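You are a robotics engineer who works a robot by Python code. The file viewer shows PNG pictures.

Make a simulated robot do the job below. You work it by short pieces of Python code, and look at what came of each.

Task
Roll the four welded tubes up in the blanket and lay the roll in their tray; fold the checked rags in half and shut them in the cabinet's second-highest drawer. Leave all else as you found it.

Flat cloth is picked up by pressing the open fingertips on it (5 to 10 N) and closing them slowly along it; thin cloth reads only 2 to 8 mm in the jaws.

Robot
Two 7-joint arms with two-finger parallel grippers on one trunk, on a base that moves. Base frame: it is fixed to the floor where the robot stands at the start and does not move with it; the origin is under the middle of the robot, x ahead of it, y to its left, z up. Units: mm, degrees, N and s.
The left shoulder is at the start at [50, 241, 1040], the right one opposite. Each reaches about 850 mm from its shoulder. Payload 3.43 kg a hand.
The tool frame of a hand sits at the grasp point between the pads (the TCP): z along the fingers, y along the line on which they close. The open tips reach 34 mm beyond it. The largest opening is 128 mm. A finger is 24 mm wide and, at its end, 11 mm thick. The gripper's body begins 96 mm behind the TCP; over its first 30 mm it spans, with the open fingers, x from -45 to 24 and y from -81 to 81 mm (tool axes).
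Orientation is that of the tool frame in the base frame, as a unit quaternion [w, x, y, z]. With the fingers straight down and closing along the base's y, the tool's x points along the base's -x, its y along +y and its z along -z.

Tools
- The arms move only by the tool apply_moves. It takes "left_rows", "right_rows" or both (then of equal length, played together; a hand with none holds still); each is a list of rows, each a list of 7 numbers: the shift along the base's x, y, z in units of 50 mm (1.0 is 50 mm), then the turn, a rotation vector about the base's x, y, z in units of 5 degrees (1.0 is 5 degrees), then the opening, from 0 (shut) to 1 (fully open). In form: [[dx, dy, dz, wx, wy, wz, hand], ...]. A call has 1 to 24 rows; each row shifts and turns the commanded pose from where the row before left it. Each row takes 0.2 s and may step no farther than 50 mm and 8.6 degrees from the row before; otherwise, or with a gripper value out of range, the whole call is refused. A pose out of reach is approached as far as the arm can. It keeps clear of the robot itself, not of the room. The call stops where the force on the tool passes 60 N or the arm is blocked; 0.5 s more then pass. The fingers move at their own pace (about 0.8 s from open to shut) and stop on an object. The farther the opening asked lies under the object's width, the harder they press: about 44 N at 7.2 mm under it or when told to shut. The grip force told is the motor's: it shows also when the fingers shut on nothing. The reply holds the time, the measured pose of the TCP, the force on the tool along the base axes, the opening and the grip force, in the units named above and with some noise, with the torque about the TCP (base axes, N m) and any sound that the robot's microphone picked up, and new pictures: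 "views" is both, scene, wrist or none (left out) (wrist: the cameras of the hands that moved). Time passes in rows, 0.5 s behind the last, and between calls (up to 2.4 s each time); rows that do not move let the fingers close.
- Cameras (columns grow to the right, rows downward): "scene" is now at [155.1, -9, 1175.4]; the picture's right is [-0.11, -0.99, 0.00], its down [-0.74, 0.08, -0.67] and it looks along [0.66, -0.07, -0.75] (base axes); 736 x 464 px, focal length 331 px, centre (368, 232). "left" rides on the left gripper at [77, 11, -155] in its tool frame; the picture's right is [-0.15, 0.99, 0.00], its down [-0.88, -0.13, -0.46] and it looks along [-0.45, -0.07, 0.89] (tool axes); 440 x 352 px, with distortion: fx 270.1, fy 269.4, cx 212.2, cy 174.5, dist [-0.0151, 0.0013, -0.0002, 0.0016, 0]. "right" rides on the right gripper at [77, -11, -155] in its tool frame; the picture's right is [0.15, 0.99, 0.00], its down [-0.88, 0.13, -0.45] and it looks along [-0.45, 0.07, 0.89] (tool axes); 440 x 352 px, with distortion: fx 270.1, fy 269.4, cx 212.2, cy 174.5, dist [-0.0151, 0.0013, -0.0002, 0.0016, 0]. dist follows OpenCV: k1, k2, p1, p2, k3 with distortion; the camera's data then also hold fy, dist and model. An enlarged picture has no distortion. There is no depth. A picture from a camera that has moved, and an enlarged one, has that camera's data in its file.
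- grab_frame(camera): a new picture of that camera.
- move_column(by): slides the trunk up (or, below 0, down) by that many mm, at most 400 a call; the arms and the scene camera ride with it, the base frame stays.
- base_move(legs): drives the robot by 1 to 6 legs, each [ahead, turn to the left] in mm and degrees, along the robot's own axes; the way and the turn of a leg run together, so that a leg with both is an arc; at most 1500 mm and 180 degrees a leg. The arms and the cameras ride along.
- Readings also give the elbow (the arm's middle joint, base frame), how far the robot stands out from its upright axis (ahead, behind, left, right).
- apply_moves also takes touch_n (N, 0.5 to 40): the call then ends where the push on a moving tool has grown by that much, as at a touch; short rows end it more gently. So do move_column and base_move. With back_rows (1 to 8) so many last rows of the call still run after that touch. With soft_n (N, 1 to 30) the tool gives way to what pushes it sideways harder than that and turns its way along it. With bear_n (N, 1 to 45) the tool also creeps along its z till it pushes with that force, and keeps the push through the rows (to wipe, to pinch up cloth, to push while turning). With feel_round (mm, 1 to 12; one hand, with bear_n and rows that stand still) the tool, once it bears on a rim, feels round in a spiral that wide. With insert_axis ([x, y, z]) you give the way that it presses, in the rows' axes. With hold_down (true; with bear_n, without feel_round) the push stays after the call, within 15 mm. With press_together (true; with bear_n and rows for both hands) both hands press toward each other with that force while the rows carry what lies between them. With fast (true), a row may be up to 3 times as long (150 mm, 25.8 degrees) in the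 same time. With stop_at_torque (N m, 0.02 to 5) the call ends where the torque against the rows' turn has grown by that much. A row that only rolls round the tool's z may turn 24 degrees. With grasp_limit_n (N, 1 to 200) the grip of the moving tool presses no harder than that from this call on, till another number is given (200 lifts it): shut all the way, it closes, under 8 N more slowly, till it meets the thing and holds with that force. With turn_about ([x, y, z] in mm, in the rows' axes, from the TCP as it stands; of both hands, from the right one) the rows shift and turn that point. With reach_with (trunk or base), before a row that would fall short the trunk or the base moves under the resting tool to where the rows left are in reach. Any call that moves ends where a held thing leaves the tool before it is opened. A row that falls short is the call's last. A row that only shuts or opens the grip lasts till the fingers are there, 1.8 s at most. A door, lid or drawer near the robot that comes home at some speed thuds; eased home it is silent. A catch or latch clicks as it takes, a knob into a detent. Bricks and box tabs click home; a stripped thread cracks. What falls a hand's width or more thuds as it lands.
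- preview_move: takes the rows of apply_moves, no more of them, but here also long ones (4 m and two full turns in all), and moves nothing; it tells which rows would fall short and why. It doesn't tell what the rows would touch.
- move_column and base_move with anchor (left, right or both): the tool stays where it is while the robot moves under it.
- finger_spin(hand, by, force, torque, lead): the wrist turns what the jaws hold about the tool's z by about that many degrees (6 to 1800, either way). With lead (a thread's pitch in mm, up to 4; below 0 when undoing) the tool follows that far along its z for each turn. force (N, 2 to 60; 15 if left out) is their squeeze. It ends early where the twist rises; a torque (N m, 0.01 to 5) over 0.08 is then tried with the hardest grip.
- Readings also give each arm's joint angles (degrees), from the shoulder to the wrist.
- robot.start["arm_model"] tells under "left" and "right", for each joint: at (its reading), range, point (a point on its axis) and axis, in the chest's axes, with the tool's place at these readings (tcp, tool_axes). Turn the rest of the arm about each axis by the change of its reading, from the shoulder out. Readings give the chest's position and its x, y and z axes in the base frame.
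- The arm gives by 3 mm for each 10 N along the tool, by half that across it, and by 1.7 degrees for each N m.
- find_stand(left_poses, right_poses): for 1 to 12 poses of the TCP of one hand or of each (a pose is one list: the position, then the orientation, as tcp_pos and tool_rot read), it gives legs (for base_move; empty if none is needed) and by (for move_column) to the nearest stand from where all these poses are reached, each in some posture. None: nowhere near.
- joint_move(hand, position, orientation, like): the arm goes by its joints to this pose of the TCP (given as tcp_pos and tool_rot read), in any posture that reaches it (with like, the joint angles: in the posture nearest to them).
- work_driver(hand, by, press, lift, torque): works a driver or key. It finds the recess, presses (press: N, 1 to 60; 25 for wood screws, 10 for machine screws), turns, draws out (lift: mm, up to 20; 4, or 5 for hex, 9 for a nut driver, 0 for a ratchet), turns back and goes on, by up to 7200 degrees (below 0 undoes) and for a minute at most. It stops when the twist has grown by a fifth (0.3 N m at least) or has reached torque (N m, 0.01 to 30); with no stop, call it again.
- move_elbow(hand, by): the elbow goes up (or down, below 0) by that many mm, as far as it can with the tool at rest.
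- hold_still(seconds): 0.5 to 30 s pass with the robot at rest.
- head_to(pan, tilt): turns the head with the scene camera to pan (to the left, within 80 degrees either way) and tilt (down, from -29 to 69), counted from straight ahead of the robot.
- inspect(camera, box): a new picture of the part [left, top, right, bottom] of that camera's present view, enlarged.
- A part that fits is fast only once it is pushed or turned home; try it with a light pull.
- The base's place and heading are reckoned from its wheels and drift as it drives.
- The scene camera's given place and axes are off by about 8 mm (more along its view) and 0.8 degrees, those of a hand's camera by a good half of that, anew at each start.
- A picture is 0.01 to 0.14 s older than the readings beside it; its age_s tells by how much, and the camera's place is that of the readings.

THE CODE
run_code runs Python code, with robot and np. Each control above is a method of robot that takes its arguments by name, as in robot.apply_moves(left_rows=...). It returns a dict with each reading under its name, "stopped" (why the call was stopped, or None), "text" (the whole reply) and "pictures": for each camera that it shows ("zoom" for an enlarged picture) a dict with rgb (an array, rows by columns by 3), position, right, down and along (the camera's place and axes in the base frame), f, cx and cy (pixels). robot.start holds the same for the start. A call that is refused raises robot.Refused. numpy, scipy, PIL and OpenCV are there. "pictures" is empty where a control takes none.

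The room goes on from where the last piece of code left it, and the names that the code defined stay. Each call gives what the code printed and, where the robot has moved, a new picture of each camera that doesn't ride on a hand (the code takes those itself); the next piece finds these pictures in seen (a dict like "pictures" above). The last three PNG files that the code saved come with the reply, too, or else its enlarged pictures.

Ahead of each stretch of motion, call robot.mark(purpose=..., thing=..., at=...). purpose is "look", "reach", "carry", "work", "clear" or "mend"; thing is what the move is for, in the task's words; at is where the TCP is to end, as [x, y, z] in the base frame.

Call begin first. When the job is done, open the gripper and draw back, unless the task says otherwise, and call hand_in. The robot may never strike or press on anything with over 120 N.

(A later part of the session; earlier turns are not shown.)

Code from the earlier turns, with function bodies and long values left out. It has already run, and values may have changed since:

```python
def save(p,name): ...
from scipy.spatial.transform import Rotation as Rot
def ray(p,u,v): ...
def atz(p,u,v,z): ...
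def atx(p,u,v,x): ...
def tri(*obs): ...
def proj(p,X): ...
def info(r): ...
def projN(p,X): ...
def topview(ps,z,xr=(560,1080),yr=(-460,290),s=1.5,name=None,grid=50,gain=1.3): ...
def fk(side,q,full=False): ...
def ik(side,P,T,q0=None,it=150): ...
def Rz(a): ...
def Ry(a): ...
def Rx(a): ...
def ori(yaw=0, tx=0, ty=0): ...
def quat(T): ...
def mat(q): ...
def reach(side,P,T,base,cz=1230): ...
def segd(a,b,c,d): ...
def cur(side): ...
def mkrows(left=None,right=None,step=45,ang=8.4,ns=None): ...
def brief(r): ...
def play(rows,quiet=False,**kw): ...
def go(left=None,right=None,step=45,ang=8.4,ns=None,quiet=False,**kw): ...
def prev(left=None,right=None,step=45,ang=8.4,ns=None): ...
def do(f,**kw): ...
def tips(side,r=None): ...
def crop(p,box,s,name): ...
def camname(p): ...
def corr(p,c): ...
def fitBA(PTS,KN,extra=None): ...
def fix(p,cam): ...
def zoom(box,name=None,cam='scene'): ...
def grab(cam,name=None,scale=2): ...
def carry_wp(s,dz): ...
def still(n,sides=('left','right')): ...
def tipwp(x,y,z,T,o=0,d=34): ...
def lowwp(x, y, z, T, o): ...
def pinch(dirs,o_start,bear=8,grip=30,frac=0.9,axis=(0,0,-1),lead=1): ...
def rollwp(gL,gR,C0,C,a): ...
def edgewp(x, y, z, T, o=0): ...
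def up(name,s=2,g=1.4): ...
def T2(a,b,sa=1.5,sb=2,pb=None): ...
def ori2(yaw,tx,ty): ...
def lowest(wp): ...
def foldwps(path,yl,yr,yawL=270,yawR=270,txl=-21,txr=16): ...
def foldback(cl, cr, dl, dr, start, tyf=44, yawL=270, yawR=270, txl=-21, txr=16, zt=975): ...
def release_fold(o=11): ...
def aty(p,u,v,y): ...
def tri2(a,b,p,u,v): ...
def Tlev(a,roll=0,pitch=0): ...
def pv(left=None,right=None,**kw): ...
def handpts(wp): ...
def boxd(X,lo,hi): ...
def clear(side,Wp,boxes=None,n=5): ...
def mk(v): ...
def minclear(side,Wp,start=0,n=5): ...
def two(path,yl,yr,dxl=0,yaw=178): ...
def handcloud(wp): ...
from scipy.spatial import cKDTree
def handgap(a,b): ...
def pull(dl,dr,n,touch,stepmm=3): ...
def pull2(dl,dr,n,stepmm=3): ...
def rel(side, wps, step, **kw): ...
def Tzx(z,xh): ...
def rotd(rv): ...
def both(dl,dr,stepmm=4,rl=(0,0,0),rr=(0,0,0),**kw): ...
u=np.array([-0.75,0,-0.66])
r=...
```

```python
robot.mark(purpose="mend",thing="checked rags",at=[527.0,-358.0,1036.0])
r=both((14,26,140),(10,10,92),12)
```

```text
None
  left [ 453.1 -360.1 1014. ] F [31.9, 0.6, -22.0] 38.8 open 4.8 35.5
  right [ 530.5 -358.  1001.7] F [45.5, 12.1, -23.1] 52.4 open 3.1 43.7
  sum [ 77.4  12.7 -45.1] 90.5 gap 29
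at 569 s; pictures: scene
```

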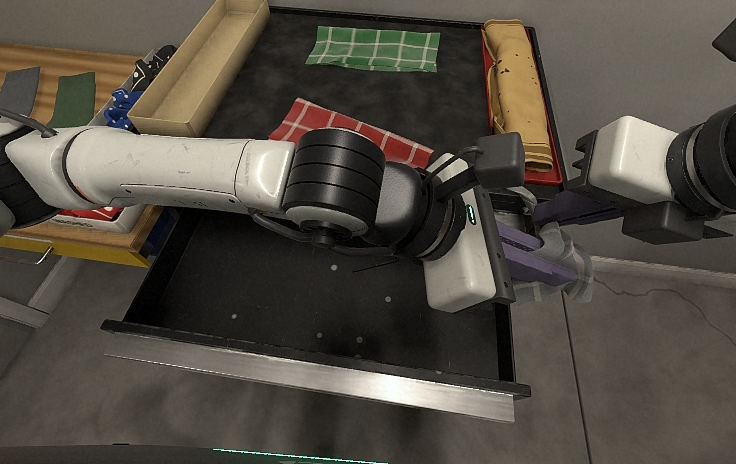

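```python
u=np.array([-0.9,0,0.43])
r=both(17*u,4*u,3)
def okk(r): return r['stopped'] is None and np.linalg.norm(r['right_force'])>30
if okk(r): r=both((4,44,0),(2,28,0),6)
if okk(r): r=both((0,-64,0),(0,-40,0),6)
pl=grab('left','l.png',2); up('l.png',1,1.6)
pzr=zoom((130,0,290,160),'zr.png',cam='right'); up('zr.png',2,1.8)
```

```text
stopped in row 6 (left hand): the arm was blocked; the commanded pose is now the measured one
  left [ 456.7 -355.9 1011.1] F [19.5, 1.1, -9.4] 21.7 open 4.2 33.8
  right [ 534.1 -356.5 1004.4] F [24.0, 7.1, -17.3] 30.4 open 3.1 44.6
  sum [ 43.5   8.2 -26.7] 51.7 gap 24
at 572 s; pictures: scene, l.png, zr.png
```

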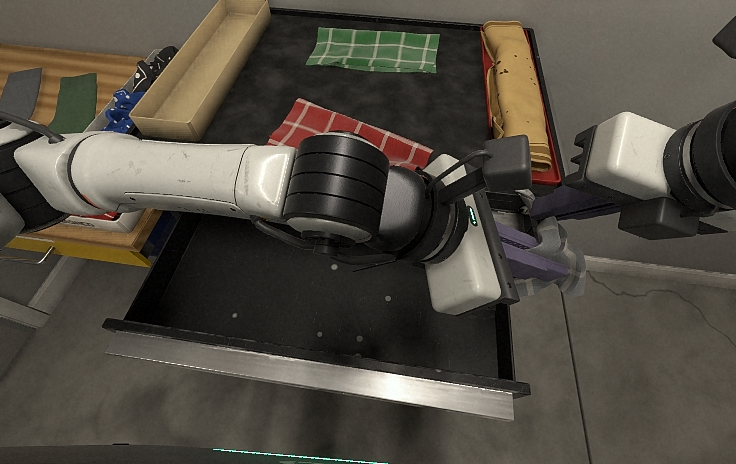

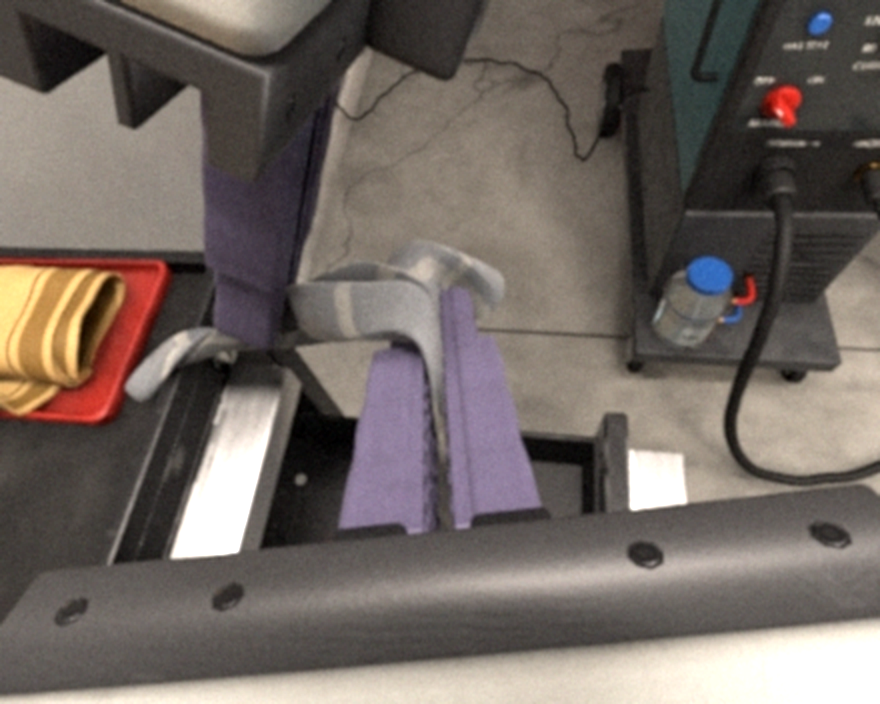

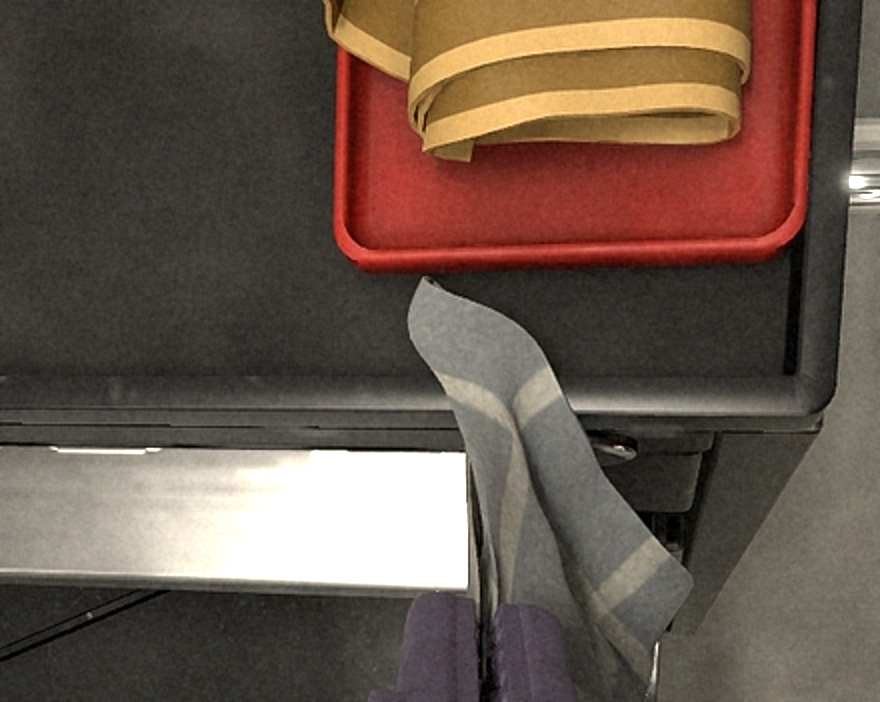

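```python
robot.mark(purpose="mend",thing="checked rags",at=[590.0,-368.0,1056.0])
r=both((34,8,-2),(20,2,-4),12)
PL,TL,_=cur('left'); PR,TR,_=cur('right')
def sl(A,B,f): return Rot.from_rotvec(f*Rot.from_matrix(B@A.T).as_rotvec()).as_matrix()@A
TLv=ori2(180,-27,12); TRv=ori2(95,24,8)
tR=np.array([592,-353,1018.]); tL=tR+[-3,22,42]
tR0=PR+34*TR[:,2]; tL0=PL+34*TL[:,2]
WL=[];WR=[]
for f,g,relv in ((0.35,0.5,(-52,26,16)),(0.7,0.9,(-26,32,30)),(1,1,(-3,22,42))):
    t=tR0+(tR-tR0)*f+np.array([0,0,5*np.sin(np.pi*f)])
    WR.append(tipwp(*t,sl(TR,TRv,g),0)); WL.append(tipwp(*(t+relv),sl(TL,TLv,f),0))
print([handgap(a,b) for a,b in zip(WL,WR)])
print(pv(left=WL,right=WR))
clear('left',WL); clear('right',WR)
```

```text
None
  left [ 474.5 -350.4 1015.4] F [1.6, -0.1, -2.8] 3.2 open 4.1 31.9
  right [ 542.7 -355.5 1006.7] F [7.2, 3.2, -5.1] 9.4 open 3.1 44.4
  sum [ 8.8  3.1 -7.9] 12.2 gap 23
[32, 19, 6]
every row is in reach
[ 508. -329. 1031.] {}
[ 551. -322. 1049.] {'tray': (59, 156)}
[ 589. -331. 1060.] {'tray': (41, 167)}
[ 560. -355. 1015.] {'cab': (50, 170), 'tray': (42, 145)}
[ 577. -354. 1019.] {'cab': (46, 173), 'tray': (27, 129)}
[ 592. -353. 1018.] {'cab': (43, 168), 'tray': (13, 122)}
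at 573 s; pictures: scene
```

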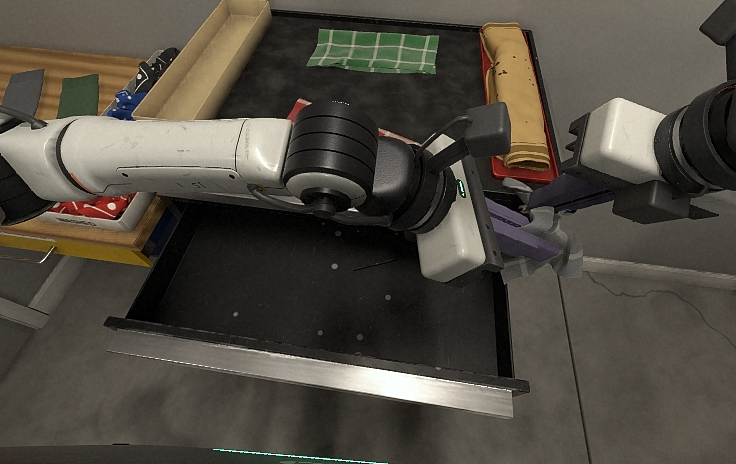

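```python
WL=[];WR=[]
for f,g,relv in ((0.35,0.5,(-50,26,16)),(0.7,0.9,(-24,34,28)),(1,1,(-3,31,38))):
    t=tR0+(tR-tR0)*f+np.array([0,0,3*np.sin(np.pi*f)])
    WR.append(tipwp(*t,sl(TR,TRv,g),0)); WL.append(tipwp(*(t+relv),sl(TL,TLv,f),0))
print([handgap(a,b) for a,b in zip(WL,WR)])
r=go(left=WL,right=WR,step=12,ang=7,touch_n=25,grasp_limit_n=200)
pl=grab('left','l.png',2); up('l.png',1,1.6)
pzs=zoom((440,100,600,260),'zs.png'); up('zs.png',1.5,1.8)
```

```text
[31, 18, 3]
t=578.7 stop=None
 L P=[576.1, -308.5, 1086.8] z=[ 0.18 -0.45 -0.87] x=[ 0.98 -0.01  0.2 ] F=[-10.4, -2.7, -5.2] open=4.1 grip=32.3 q=[81, 2, -68, 87, -104, 81, 74]
 R P=[586.6, -367.1, 1053.4] z=[ 0.14  0.41 -0.9 ] x=[ 0.14 -0.91 -0.39] F=[7.1, 5.7, 3.7] open=3.2 grip=44.0 q=[86, 62, -78, 109, 100, -74, -46]
 base [115.3, -187.5, 2.9] chest z 1229
 >> left joints allow a turn about the tool's z of: [240.0, -100.0]
 >> right joints allow a turn about the tool's z of: [220.0, -120.0]
 >> stops so far: 4, the hardest at 62 N
at 579 s; pictures: scene, l.png, zs.png
```

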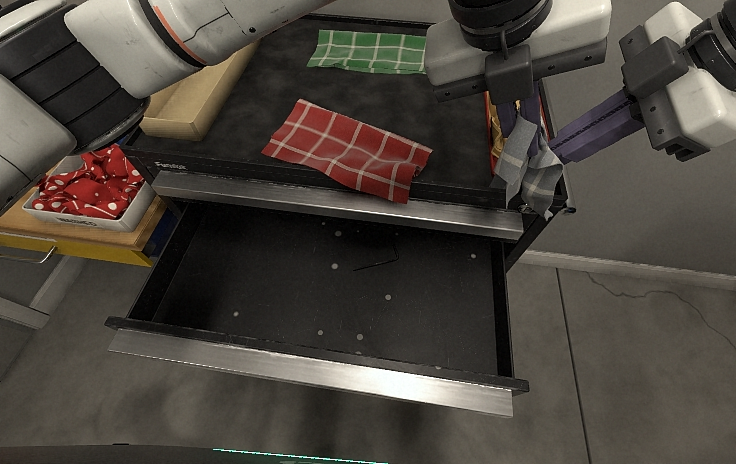

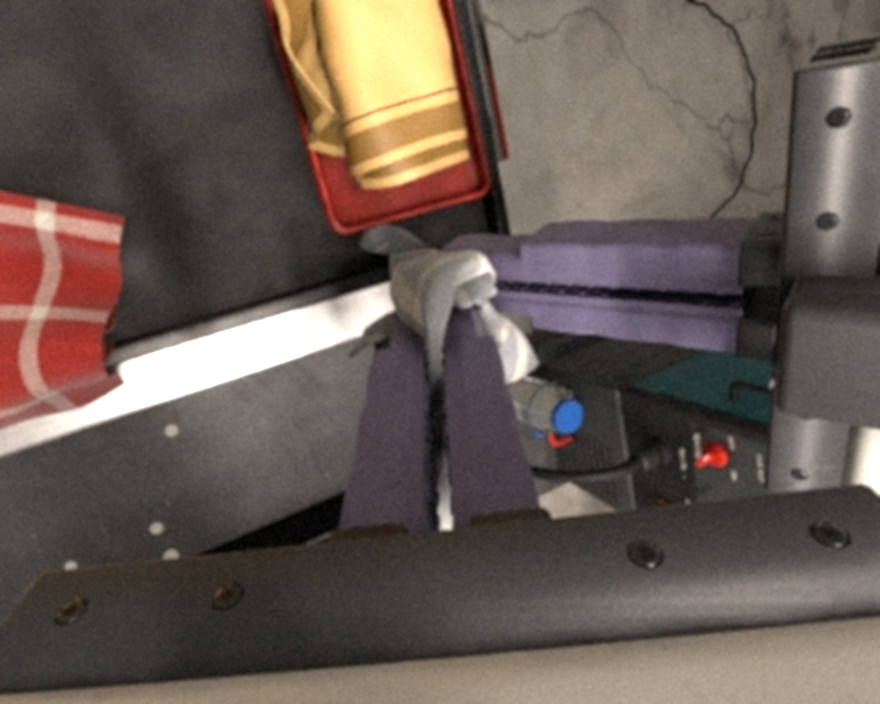

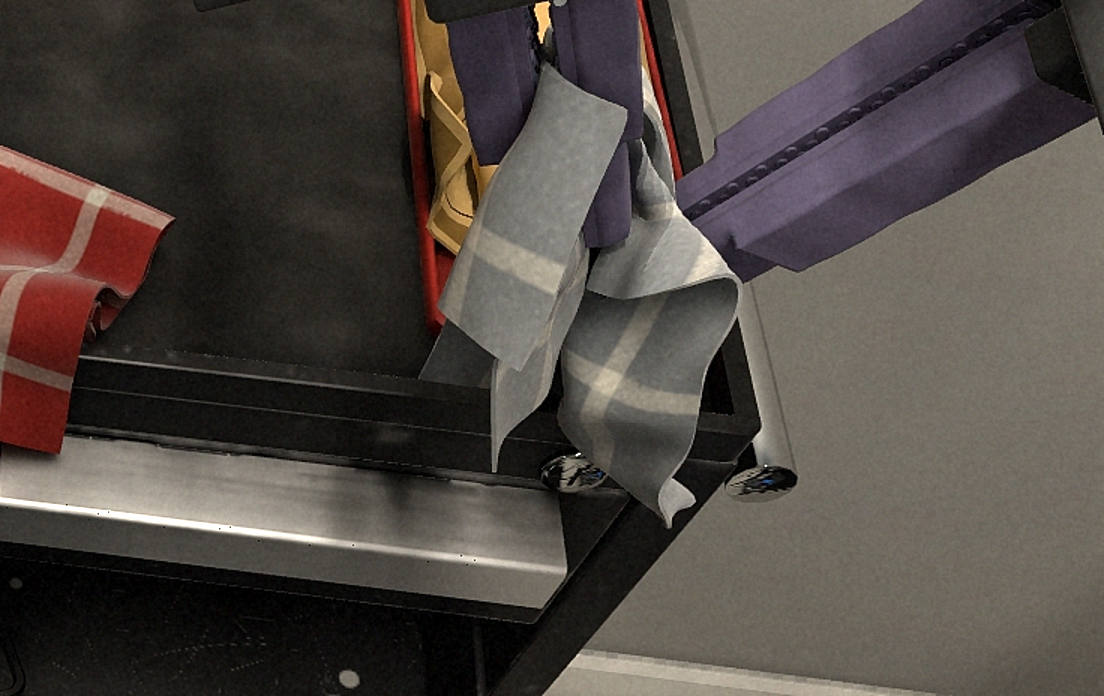

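```python
A=handcloud(cur('left'));B=handcloud(cur('right'))
d,i=cKDTree(A).query(B); k=np.argsort(d)[:5]
PL,TL,_=cur('left'); PR,TR,_=cur('right')
for j in k: print(round(d[j],1),np.round((A[i[j]]-PL)@TL),np.round((B[j]-PR)@TR))
pzs2=zoom((540,0,736,160),'zs2.png'); up('zs2.png',1.5,1.6)
pr=grab('right','r.png',2); up('r.png',1,1.6)
```

```text
2.9 [ 30.  81. -96.] [ -92.  -25. -134.]
3.2 [ 15.  81. -96.] [ -92.  -11. -134.]
4.1 [  0.  81. -96.] [ -92.    4. -134.]
5.2 [-15.  81. -96.] [ -92.   18. -134.]
6.7 [  0.  81. -96.] [ -92.   11. -134.]
at 579 s; pictures: zs2.png, r.png
```

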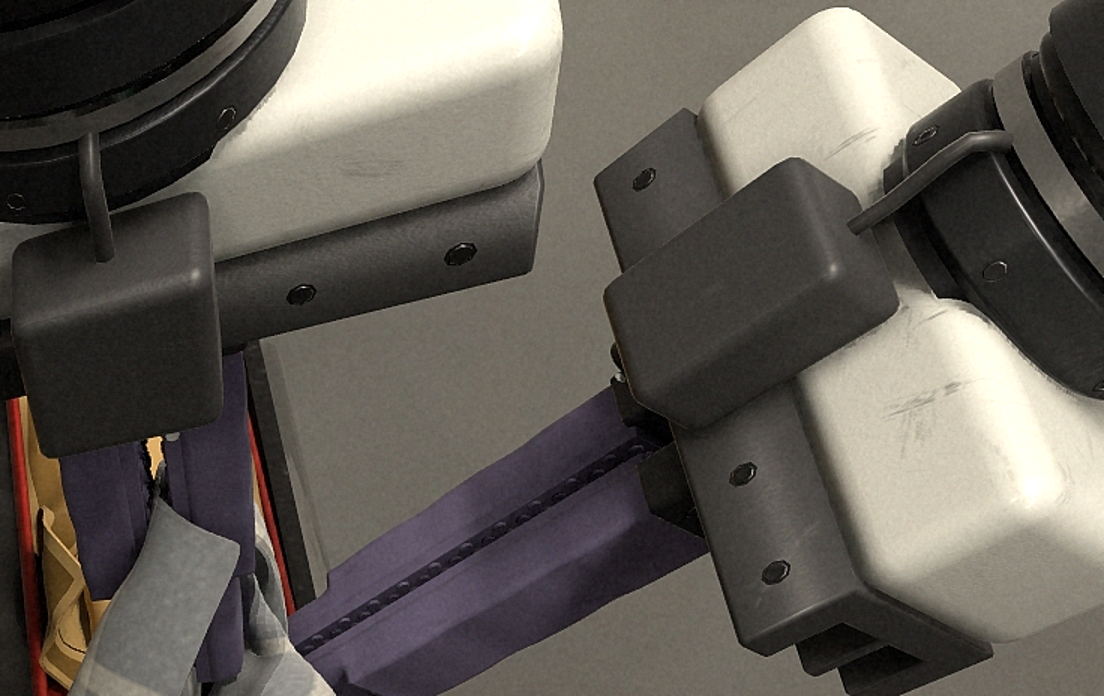

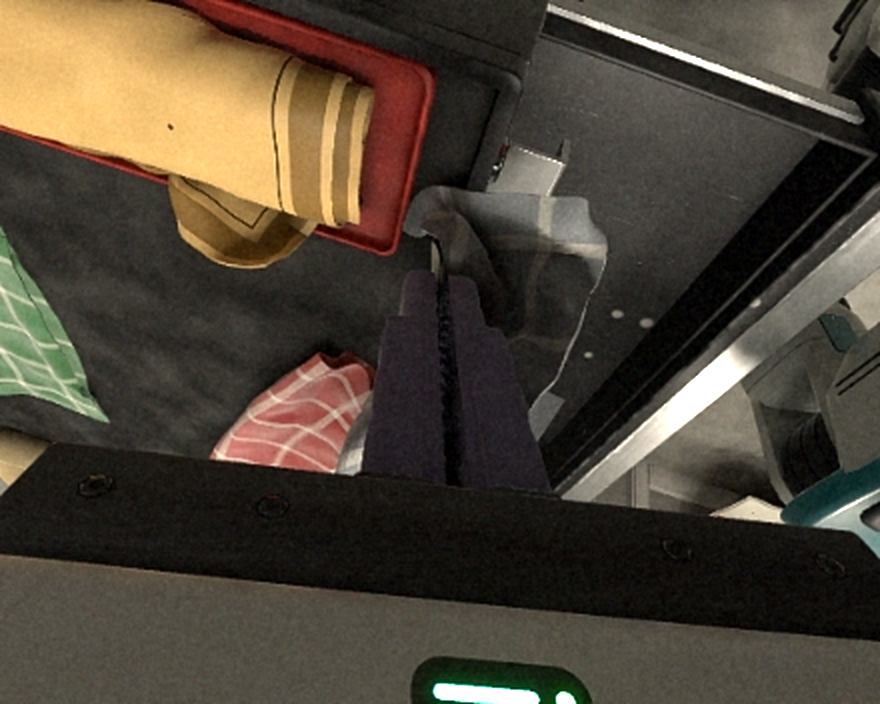

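```python
robot.mark(purpose="mend",thing="checked rags",at=[586.0,-370.0,1090.0])
r=both((2,6,28),(0,-2,16),4)
```

```text
None
  left [ 583.2 -319.5 1078.7] F [-11.6, -7.7, -15.5] 20.8 open 4.2 33.3
  right [ 591.8 -350.6 1034.9] F [10.1, 10.6, -2.8] 14.9 open 3.2 44.0
  sum [ -1.5   2.9 -18.3] 18.6 gap 7
at 581 s; pictures: scene
```

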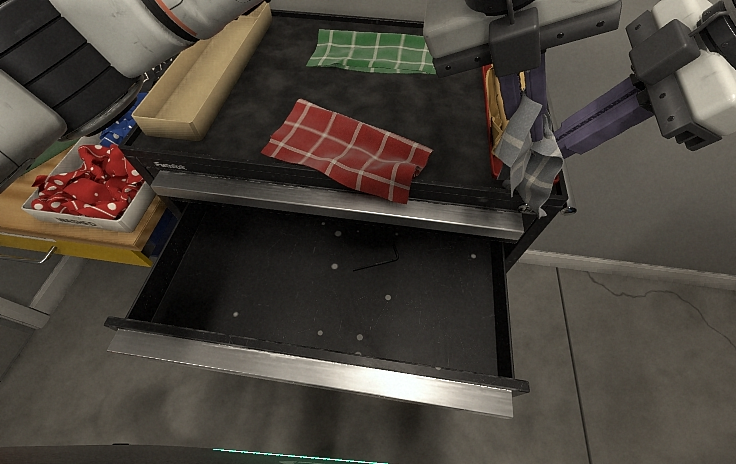

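```python
r=both((-7,2,26),(0,-2,24),4)
```

```text
None
  left [ 579.5 -319.2 1097.5] F [-7.2, -12.2, -25.7] 29.3 open 4.2 32.8
  right [ 591.6 -351.9 1042.3] F [11.0, 18.2, -29.9] 36.7 open 3.1 43.9
  sum [  3.8   6.  -55.6] 56.1 gap 8
at 583 s; pictures: scene
```

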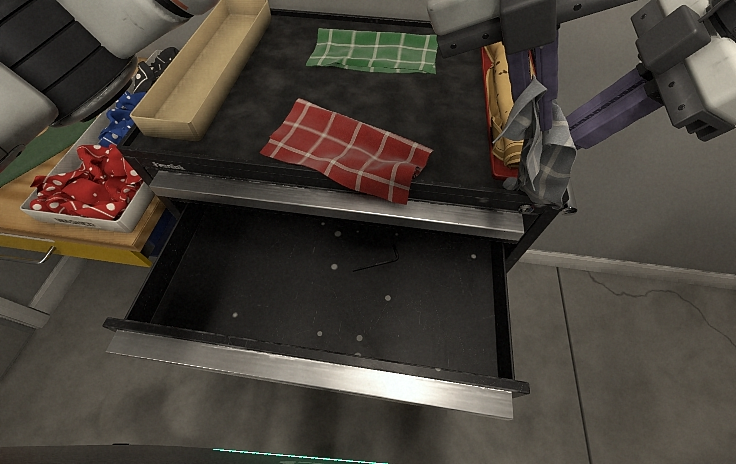

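```python
r=both((-2,-2,26),(0,1,12),4)
pl=grab('left','l.png',2); up('l.png',1,1.6)
```

```text
None
  left [ 579.3 -322.  1113.4] F [-7.4, -14.6, -41.5] 44.6 open 4.2 33.2
  right [ 592.1 -351.4 1046. ] F [11.6, 19.7, -41.8] 47.6 open 3.1 44.0
  sum [  4.2   5.1 -83.3] 83.6 gap 8
at 585 s; pictures: scene, l.png
```

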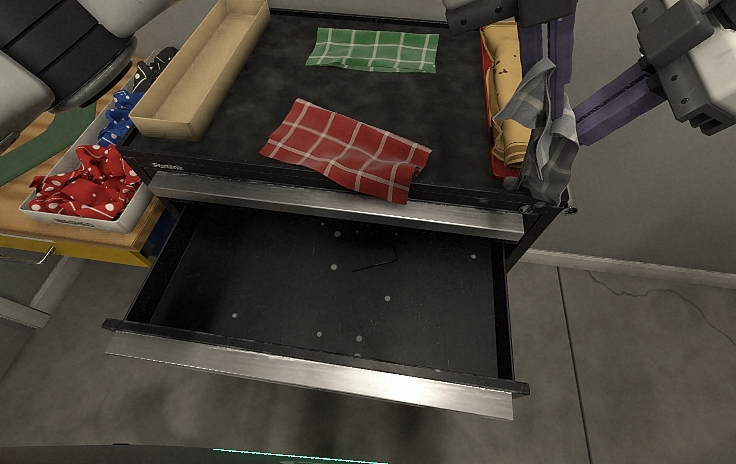

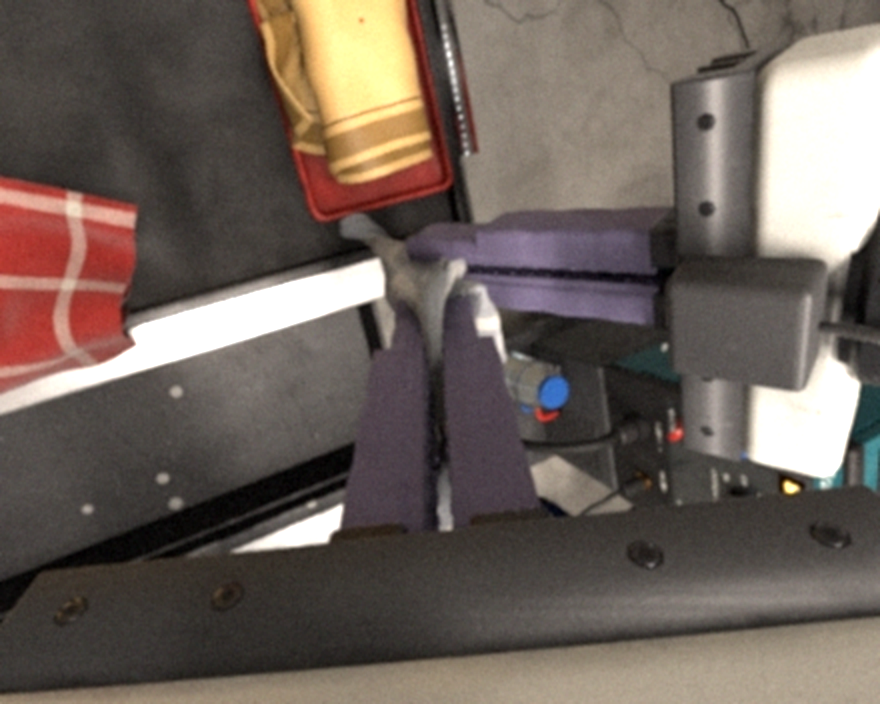

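```python
r=both((-2,-4,14),(0,3,8),3)
if okk(r):
    FL=np.linalg.norm(r['left_force']); FR=np.linalg.norm(r['right_force'])
    if FL>35:
        r=both((0,0,np.clip((57-FL)/0.9,0,8)),(0,0,np.clip((57-FR)/1.3,0,6)),2)
```

```text
None
  left [ 579.2 -325.3 1125.5] F [-5.1, -12.0, -43.0] 44.9 open 4.4 34.3
  right [ 592.5 -351.2 1048.2] F [12.7, 16.9, -50.2] 54.5 open 3.1 44.7
  sum [  7.6   4.9 -93.2] 93.6 gap 5
None
  left [ 579.1 -325.4 1132.8] F [-6.0, -11.9, -45.4] 47.3 open 4.4 34.5
  right [ 592.5 -351.1 1049.2] F [12.7, 18.2, -51.6] 56.2 open 3.1 44.1
  sum [  6.7   6.3 -97. ] 97.4 gap 7
at 588 s; pictures: scene
```

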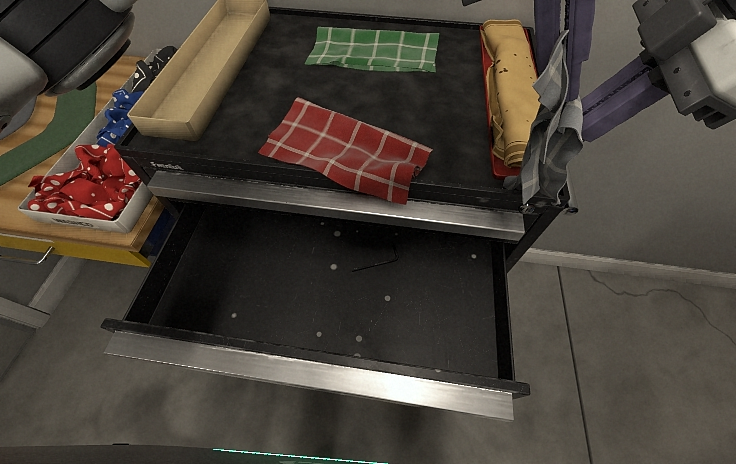

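```python
PL,TL,_=cur('left')
rv=np.array([-22,0,0.]); zn=rotd(rv)@TL[:,2]
dl=34*(TL[:,2]-zn)+np.array([-4,-10,0])
print(np.round(zn,2),np.round(dl,1))
r=both(dl,(4,5,0),4,rl=rv)
if okk(r):
    FL=np.linalg.norm(r['left_force']); FR=np.linalg.norm(r['right_force'])
    if FL>25:
        r=both((0,0,np.clip((55-FL)/0.8,0,14)),(0,0,np.clip((57-FR)/1.3,0,6)),2)
```

```text
[ 0.14 -0.73 -0.66] [-4.   0.3 -7.7]
None
  left [ 577.3 -330.9 1135.7] F [-2.4, -4.9, -32.7] 33.2 open 4.8 35.2
  right [ 593.9 -349.5 1048.8] F [8.0, 7.2, -51.6] 52.7 open 2.9 44.2
  sum [  5.6   2.3 -84.3] 84.5 gap 13
None
  left [ 578.5 -332.9 1141.9] F [-3.1, -6.8, -46.4] 47.0 open 4.4 34.6
  right [ 594.6 -349.3 1050.2] F [8.3, 11.1, -54.6] 56.3 open 3.1 43.6
  sum [   5.2    4.3 -101. ] 101.2 gap 8
at 592 s; pictures: scene
```

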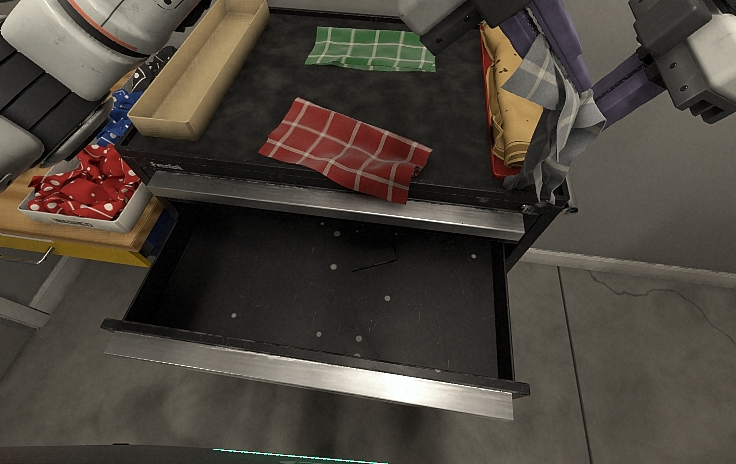

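```python
r=both((0,0,10),(0,0,2),2)
pl=grab('left','l.png',2); up('l.png',1,1.6)
```

```text
None
  left [ 579.1 -333.6 1145.9] F [-2.8, -8.4, -56.6] 57.3 open 4.8 35.3
  right [ 595.2 -349.5 1051.3] F [8.1, 11.6, -56.5] 58.2 open 3.1 44.1
  sum [   5.3    3.2 -113.1] 113.3 gap 5
at 594 s; pictures: scene, l.png
```

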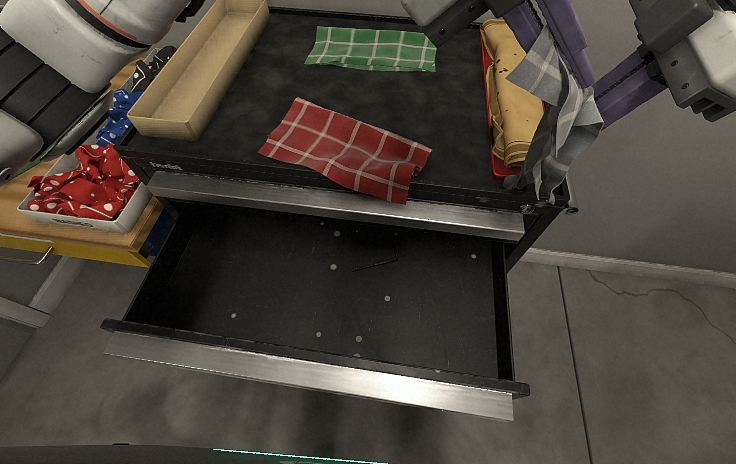

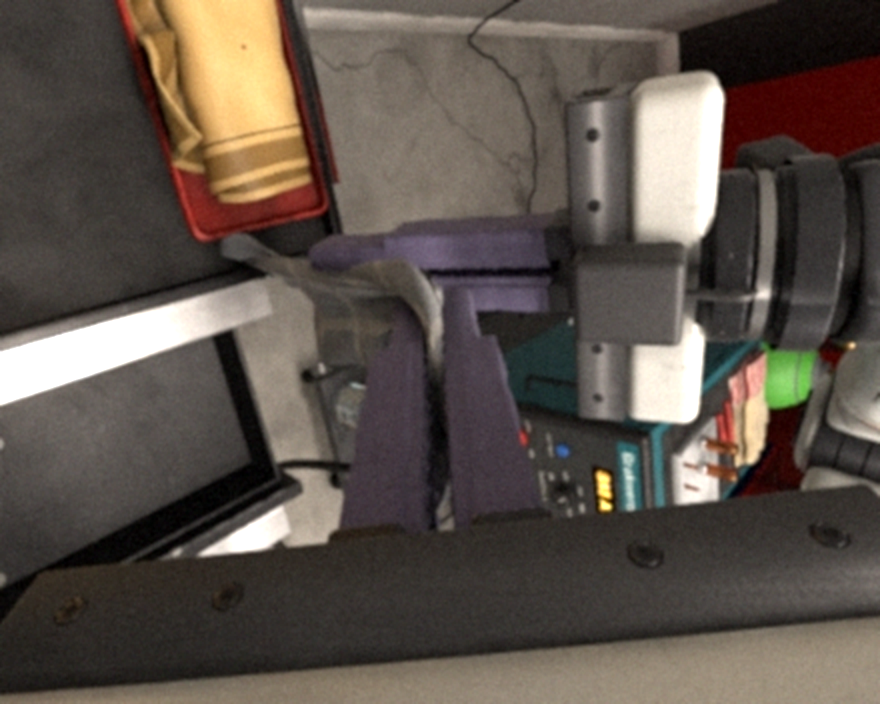

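```python
r=both((-84,3,-23),(-47,0,-14),7)
```

```text
stopped in row 13 (right hand): the force on the tool passed its limit at 60 N (the readings are from after the stop); the commanded pose is now the measured one
  left [ 508.8 -327.3 1124.5] F [7.7, -6.3, -17.9] 20.5 open 4.1 32.8
  right [ 561.5 -348.5 1038. ] F [13.5, 6.7, -22.4] 27.0 open 3.1 44.3
  sum [ 21.2   0.4 -40.3] 45.5 gap 7
at 597 s; hardest force stop 60 N; pictures: scene
```

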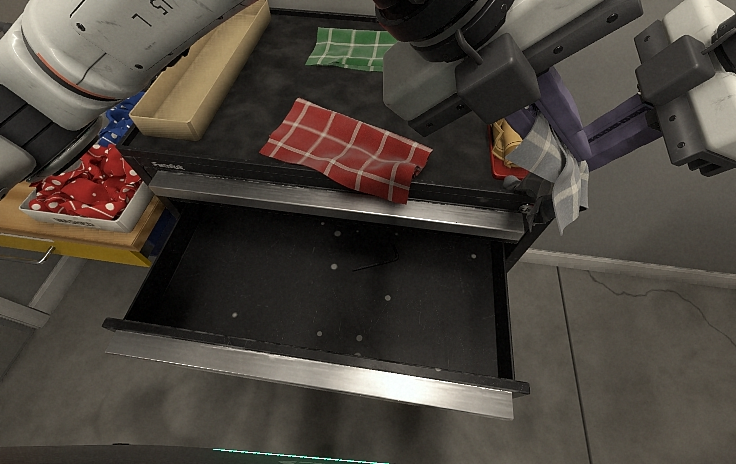

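```python
pr=grab('right'); pl=grab('left'); ps=grab('scene')
S=np.array([597,-350,960.])
for nm,p in (('right',pr),('left',pl),('scene',ps)): print(nm,proj(p,S), np.round(p['position']))
u,v=proj(pr,S); pzr=zoom((u-40,v-32,u+40,v+32),'zr.png',cam='right'); up('zr.png',2,2.6)
u,v=proj(pl,S); pzl=zoom((u-37,v-30,u+37,v+30),'zl.png',cam='left'); up('zl.png',2,2.0)
u,v=proj(ps,S); pzs=zoom((u-60,v-38,u+60,v+38),'zs.png'); up('zs.png',1.5,2.0)
```

```text
right [203.447  86.014] [ 557. -491. 1193.]
left [121.365  75.458] [ 557. -191. 1275.]
scene [515.766 192.981] [ 277. -173. 1336.]
at 598 s; pictures: zr.png, zl.png, zs.png
```

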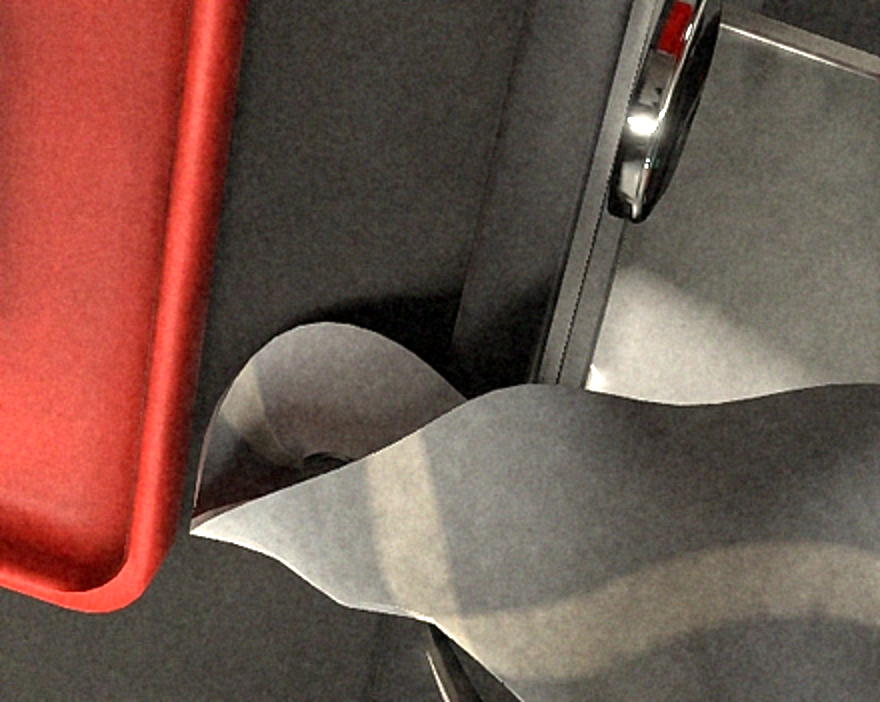

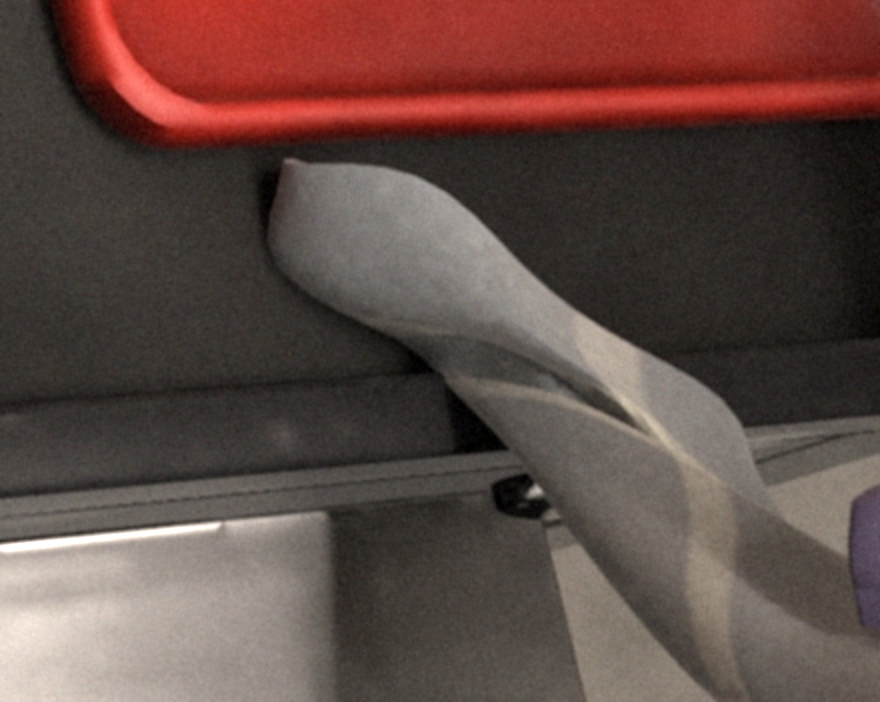

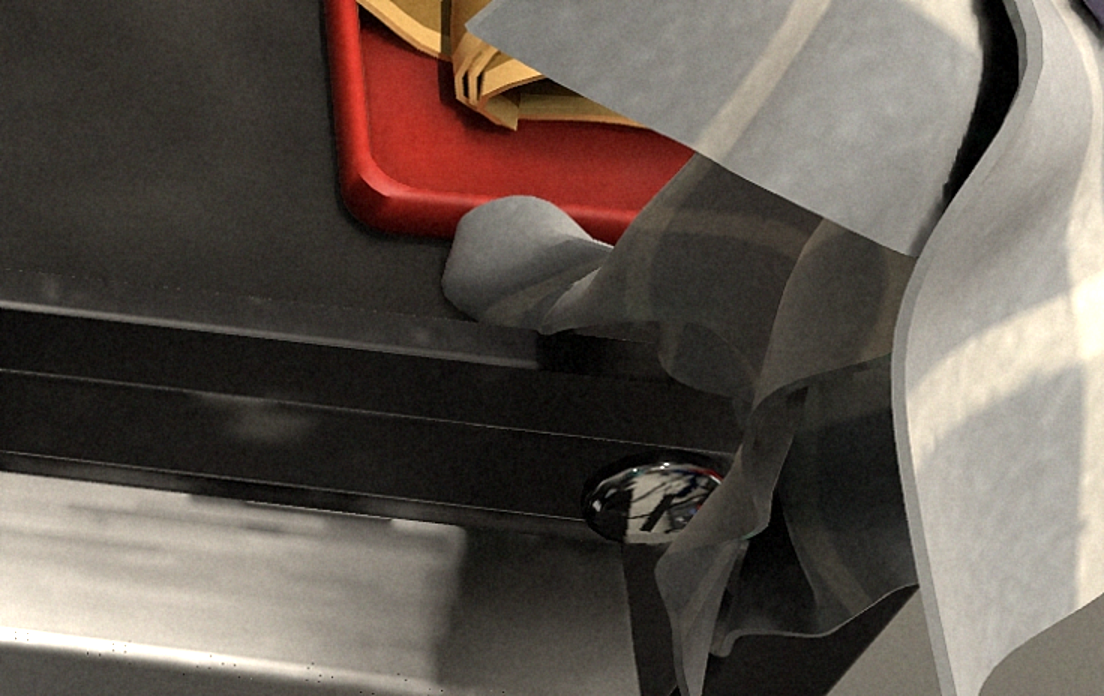

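```python
print('hole',np.round(atz(pzr,328/2,461/2,960),1),'holeL',np.round(atz(pzr,303/2,467/2,960),1),'holeR',np.round(atz(pzr,352/2,459/2,960),1))
print('rim inner top (right cam)',np.round(atz(pzr,452/2,350/2,969),1),np.round(atz(pzr,375/2,650/2,969),1),'outer',np.round(atz(pzr,535/2,350/2,968),1))
print('left cam: stripe end',np.round(atz(pzl,365/2,320/2,961),1),'flap base',np.round(atz(pzl,300/2,290/2,961),1),'at rim',np.round(atz(pzl,445/2,375/2,969),1),'rim inner',np.round(atz(pzl,200/2,390/2,969),1))
print('flap tip',tri((pzr,191/2,530/2),(pzl,290/2,160/2)))
print('flap top',tri((pzs,522/1.5,197/1.5),(pzl,330/2,163/2)))
```

```text
hole [ 605.9 -335.5  960. ] holeL [ 608.1 -334.   960. ] holeR [ 603.7 -336.5  960. ]
rim inner top (right cam) [ 595.  -355.9  969. ] [ 596.5 -323.6  969. ] outer [ 588.2 -357.8  968. ]
left cam: stripe end [ 601.7 -341.4  961. ] flap base [ 605.  -335.6  961. ] at rim [ 594.9 -344.3  969. ] rim inner [ 595.8 -319.6  969. ]
flap tip (array([ 614.568, -332.6  ,  972.878]), [0.1, 0.1])
flap top (array([ 613.891, -337.622,  975.857]), [2.3, 2.3])
at 598 s; pictures: none, as the robot has not moved
```

```python
robot.mark(purpose="mend",thing="checked rags",at=[578.0,-265.0,1015.0])
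r=both((14,0,-22),(9,2,-18),12)
PL,TL,_=cur('left'); PR,TR,_=cur('right')
TLw=ori2(180,-20,15); TRs=ori2(95,12,8)
WL=[(PL,TL,36),(PL-55*TL[:,2],TL,36),tipwp(590,-180,1130,sl(TL,TLw,0.6),30),tipwp(650,-120,1090,TLw,26)]
WR=[(PR,TR,0),tipwp(560,-338,1026,TR,0),tipwp(564,-300,1008,sl(TR,TRs,0.6),0),tipwp(578,-266,984,TRs,0)]
print([handgap(a,b) for a,b in zip(WL,WR)]); t=pv(left=WL,right=WR); print(t)
if 'every row' in t:
    r=go(left=WL,right=WR,step=30,ns=[2,0,0,0])
pr=grab('right','r.png',2); up('r.png',1,1.6)
```

```text
None
  left [ 515.6 -326.  1113. ] F [0.8, -0.8, -3.5] 3.7 open 4.1 31.4
  right [ 563.2 -346.6 1031.7] F [3.2, 3.5, -3.8] 6.1 open 2.9 44.1
  sum [ 4.   2.7 -7.3] 8.8 gap 14
[4, 3, 40, 70]
every row is in reach
t=604.4 stop=None
 L P=[639.4, -108.4, 1124.3] z=[ 0.25 -0.34 -0.91] x=[ 0.96 -0.01  0.26] F=[-1.3, 0.1, -0.4] open=27.0 grip=0.1 q=[83, 26, -60, 92, -97, 91, 56]
 R P=[574.7, -279.9, 1018.5] z=[ 0.14  0.19 -0.97] x=[ 0.11 -0.98 -0.17] F=[5.9, -14.1, -0.3] open=3.1 grip=43.5 q=[88, 41, -84, 110, 86, -82, -23]
 base [115.3, -187.5, 2.9] chest z 1228
 >> left joints allow a turn about the tool's z of: [220.0, -120.0]
 >> right joints allow a turn about the tool's z of: [190.0, -140.0]
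 >> stops so far: 5, the hardest at 62 N
at 604 s; pictures: scene, r.png
```

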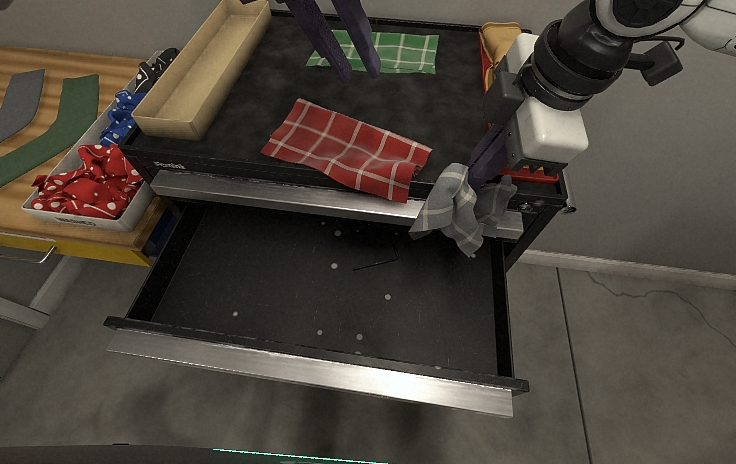

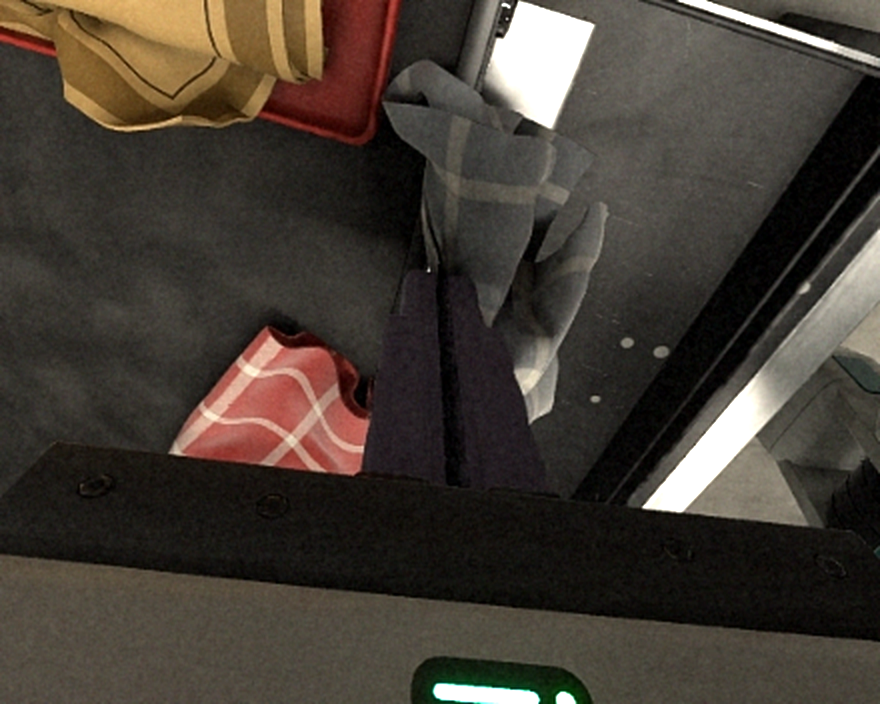

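```python
robot.mark(purpose="mend",thing="checked rags",at=[574.0,-230.0,1014.0])
r=rel('right',[((-3,60,-3),(0,0,0))],3,touch_n=39)
pr=grab('right','r.png',2); up('r.png',1,1.6)
S=np.array([603,-305,960.])
u,v=proj(pr,S); pzr=zoom((u-50,max(0,v-40),u+50,max(0,v-40)+80),'zr.png',cam='right'); up('zr.png',2,2.6)
u,v=proj(seen['scene'] if False else grab('scene'),S); pzs=zoom((u-60,v-38,u+60,v+38),'zs.png'); up('zs.png',1.5,2.0)
```

```text
None | right [ 583.7 -230.7  980.6] F [12.7, -40.1, -4.3] 42.3 open 3.1 43.7
at 609 s; pictures: scene, r.png, zr.png, zs.png
```

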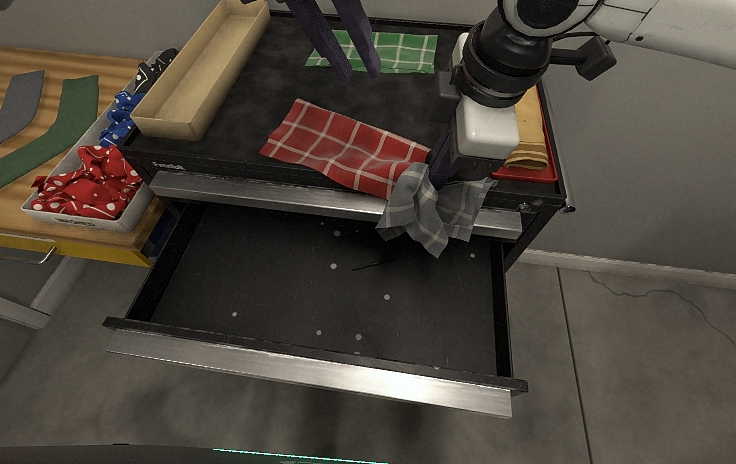

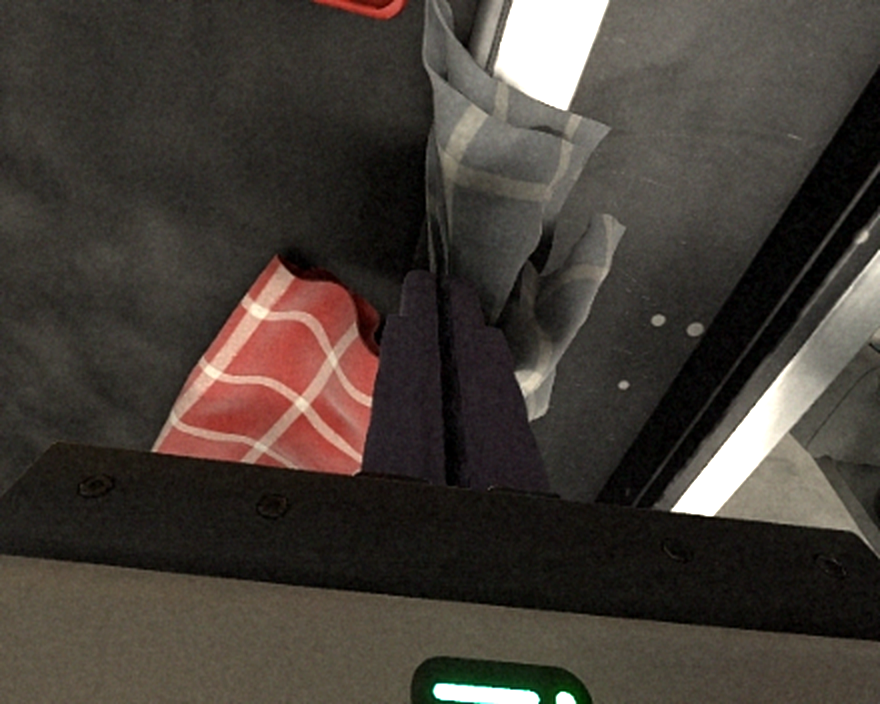

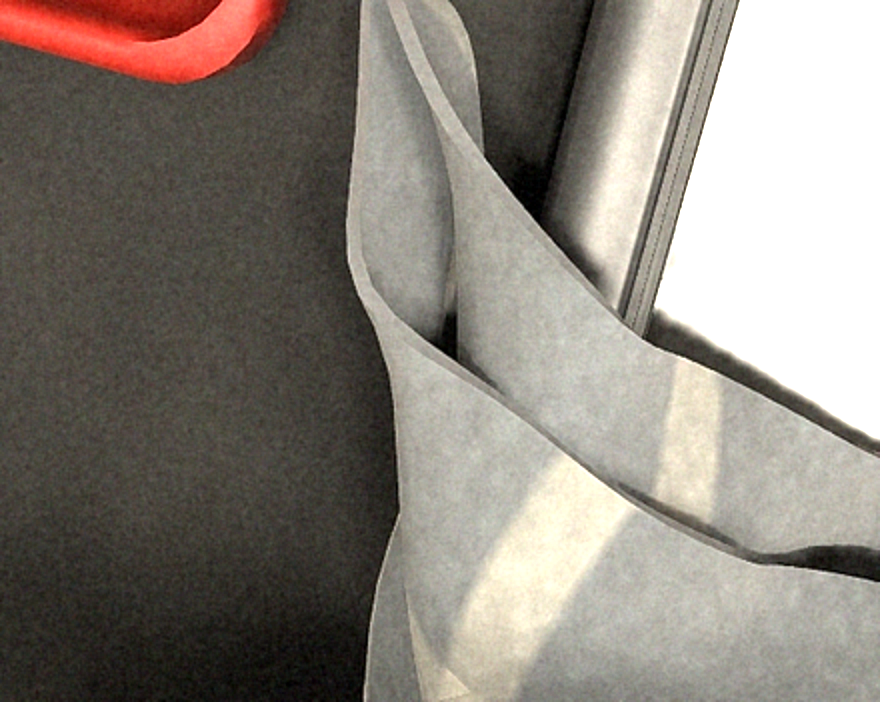

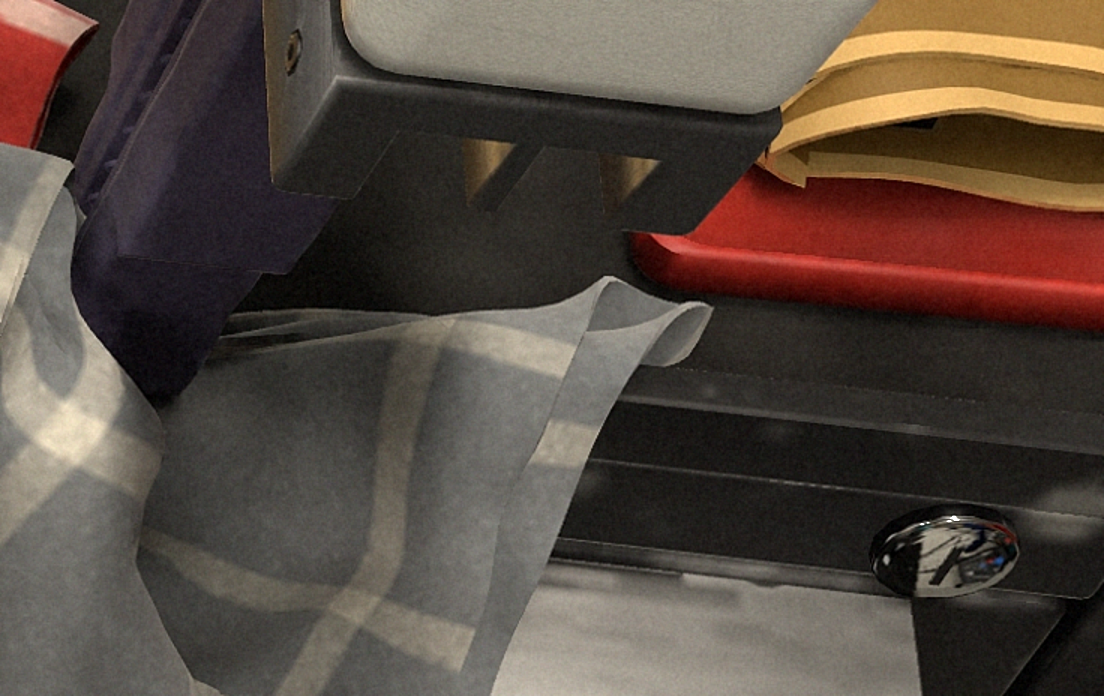

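```python
print('hole',np.round(atz(pzr,450/2,335/2,960),1),'rim inner bottom',np.round(atz(pzr,548/2,195/2,961),1),'rim inner top',np.round(atz(pzr,553/2,195/2,969),1), 'cam',np.round(pzr['position']))
print('cusp1',tri((pzr,352/2,260/2),(pzs,610/1.5,278/1.5)))
print('stripe end top',tri((pzr,595/2,480/2),(pzs,567/1.5,358/1.5)))
print('stripe end low',tri((pzr,698/2,368/2),(pzs,598/1.5,448/1.5)))
pzr2=zoom((190,0,260,56),'zr2.png',cam='right'); up('zr2.png',2,2.6)
pl=grab('left'); u,v=proj(pl,S); print(u,v)
pl=grab('left','l.png',2); up('l.png',1,1.6)
```

```text
hole [ 602.3 -304.2  960. ] rim inner bottom [ 597.2 -315.4  961. ] rim inner top [ 596.  -316.2  969. ] cam [ 577. -332. 1164.]
cusp1 (array([ 608.677, -309.445,  972.982]), [0.4, 0.4])
stripe end top (array([ 587.132, -300.233,  977.758]), [0.3, 0.3])
stripe end low (array([ 582.032, -308.088,  963.968]), [1.1, 1.1])
314.35886996009975 147.31242165353672
at 609 s; pictures: zr2.png, l.png
```

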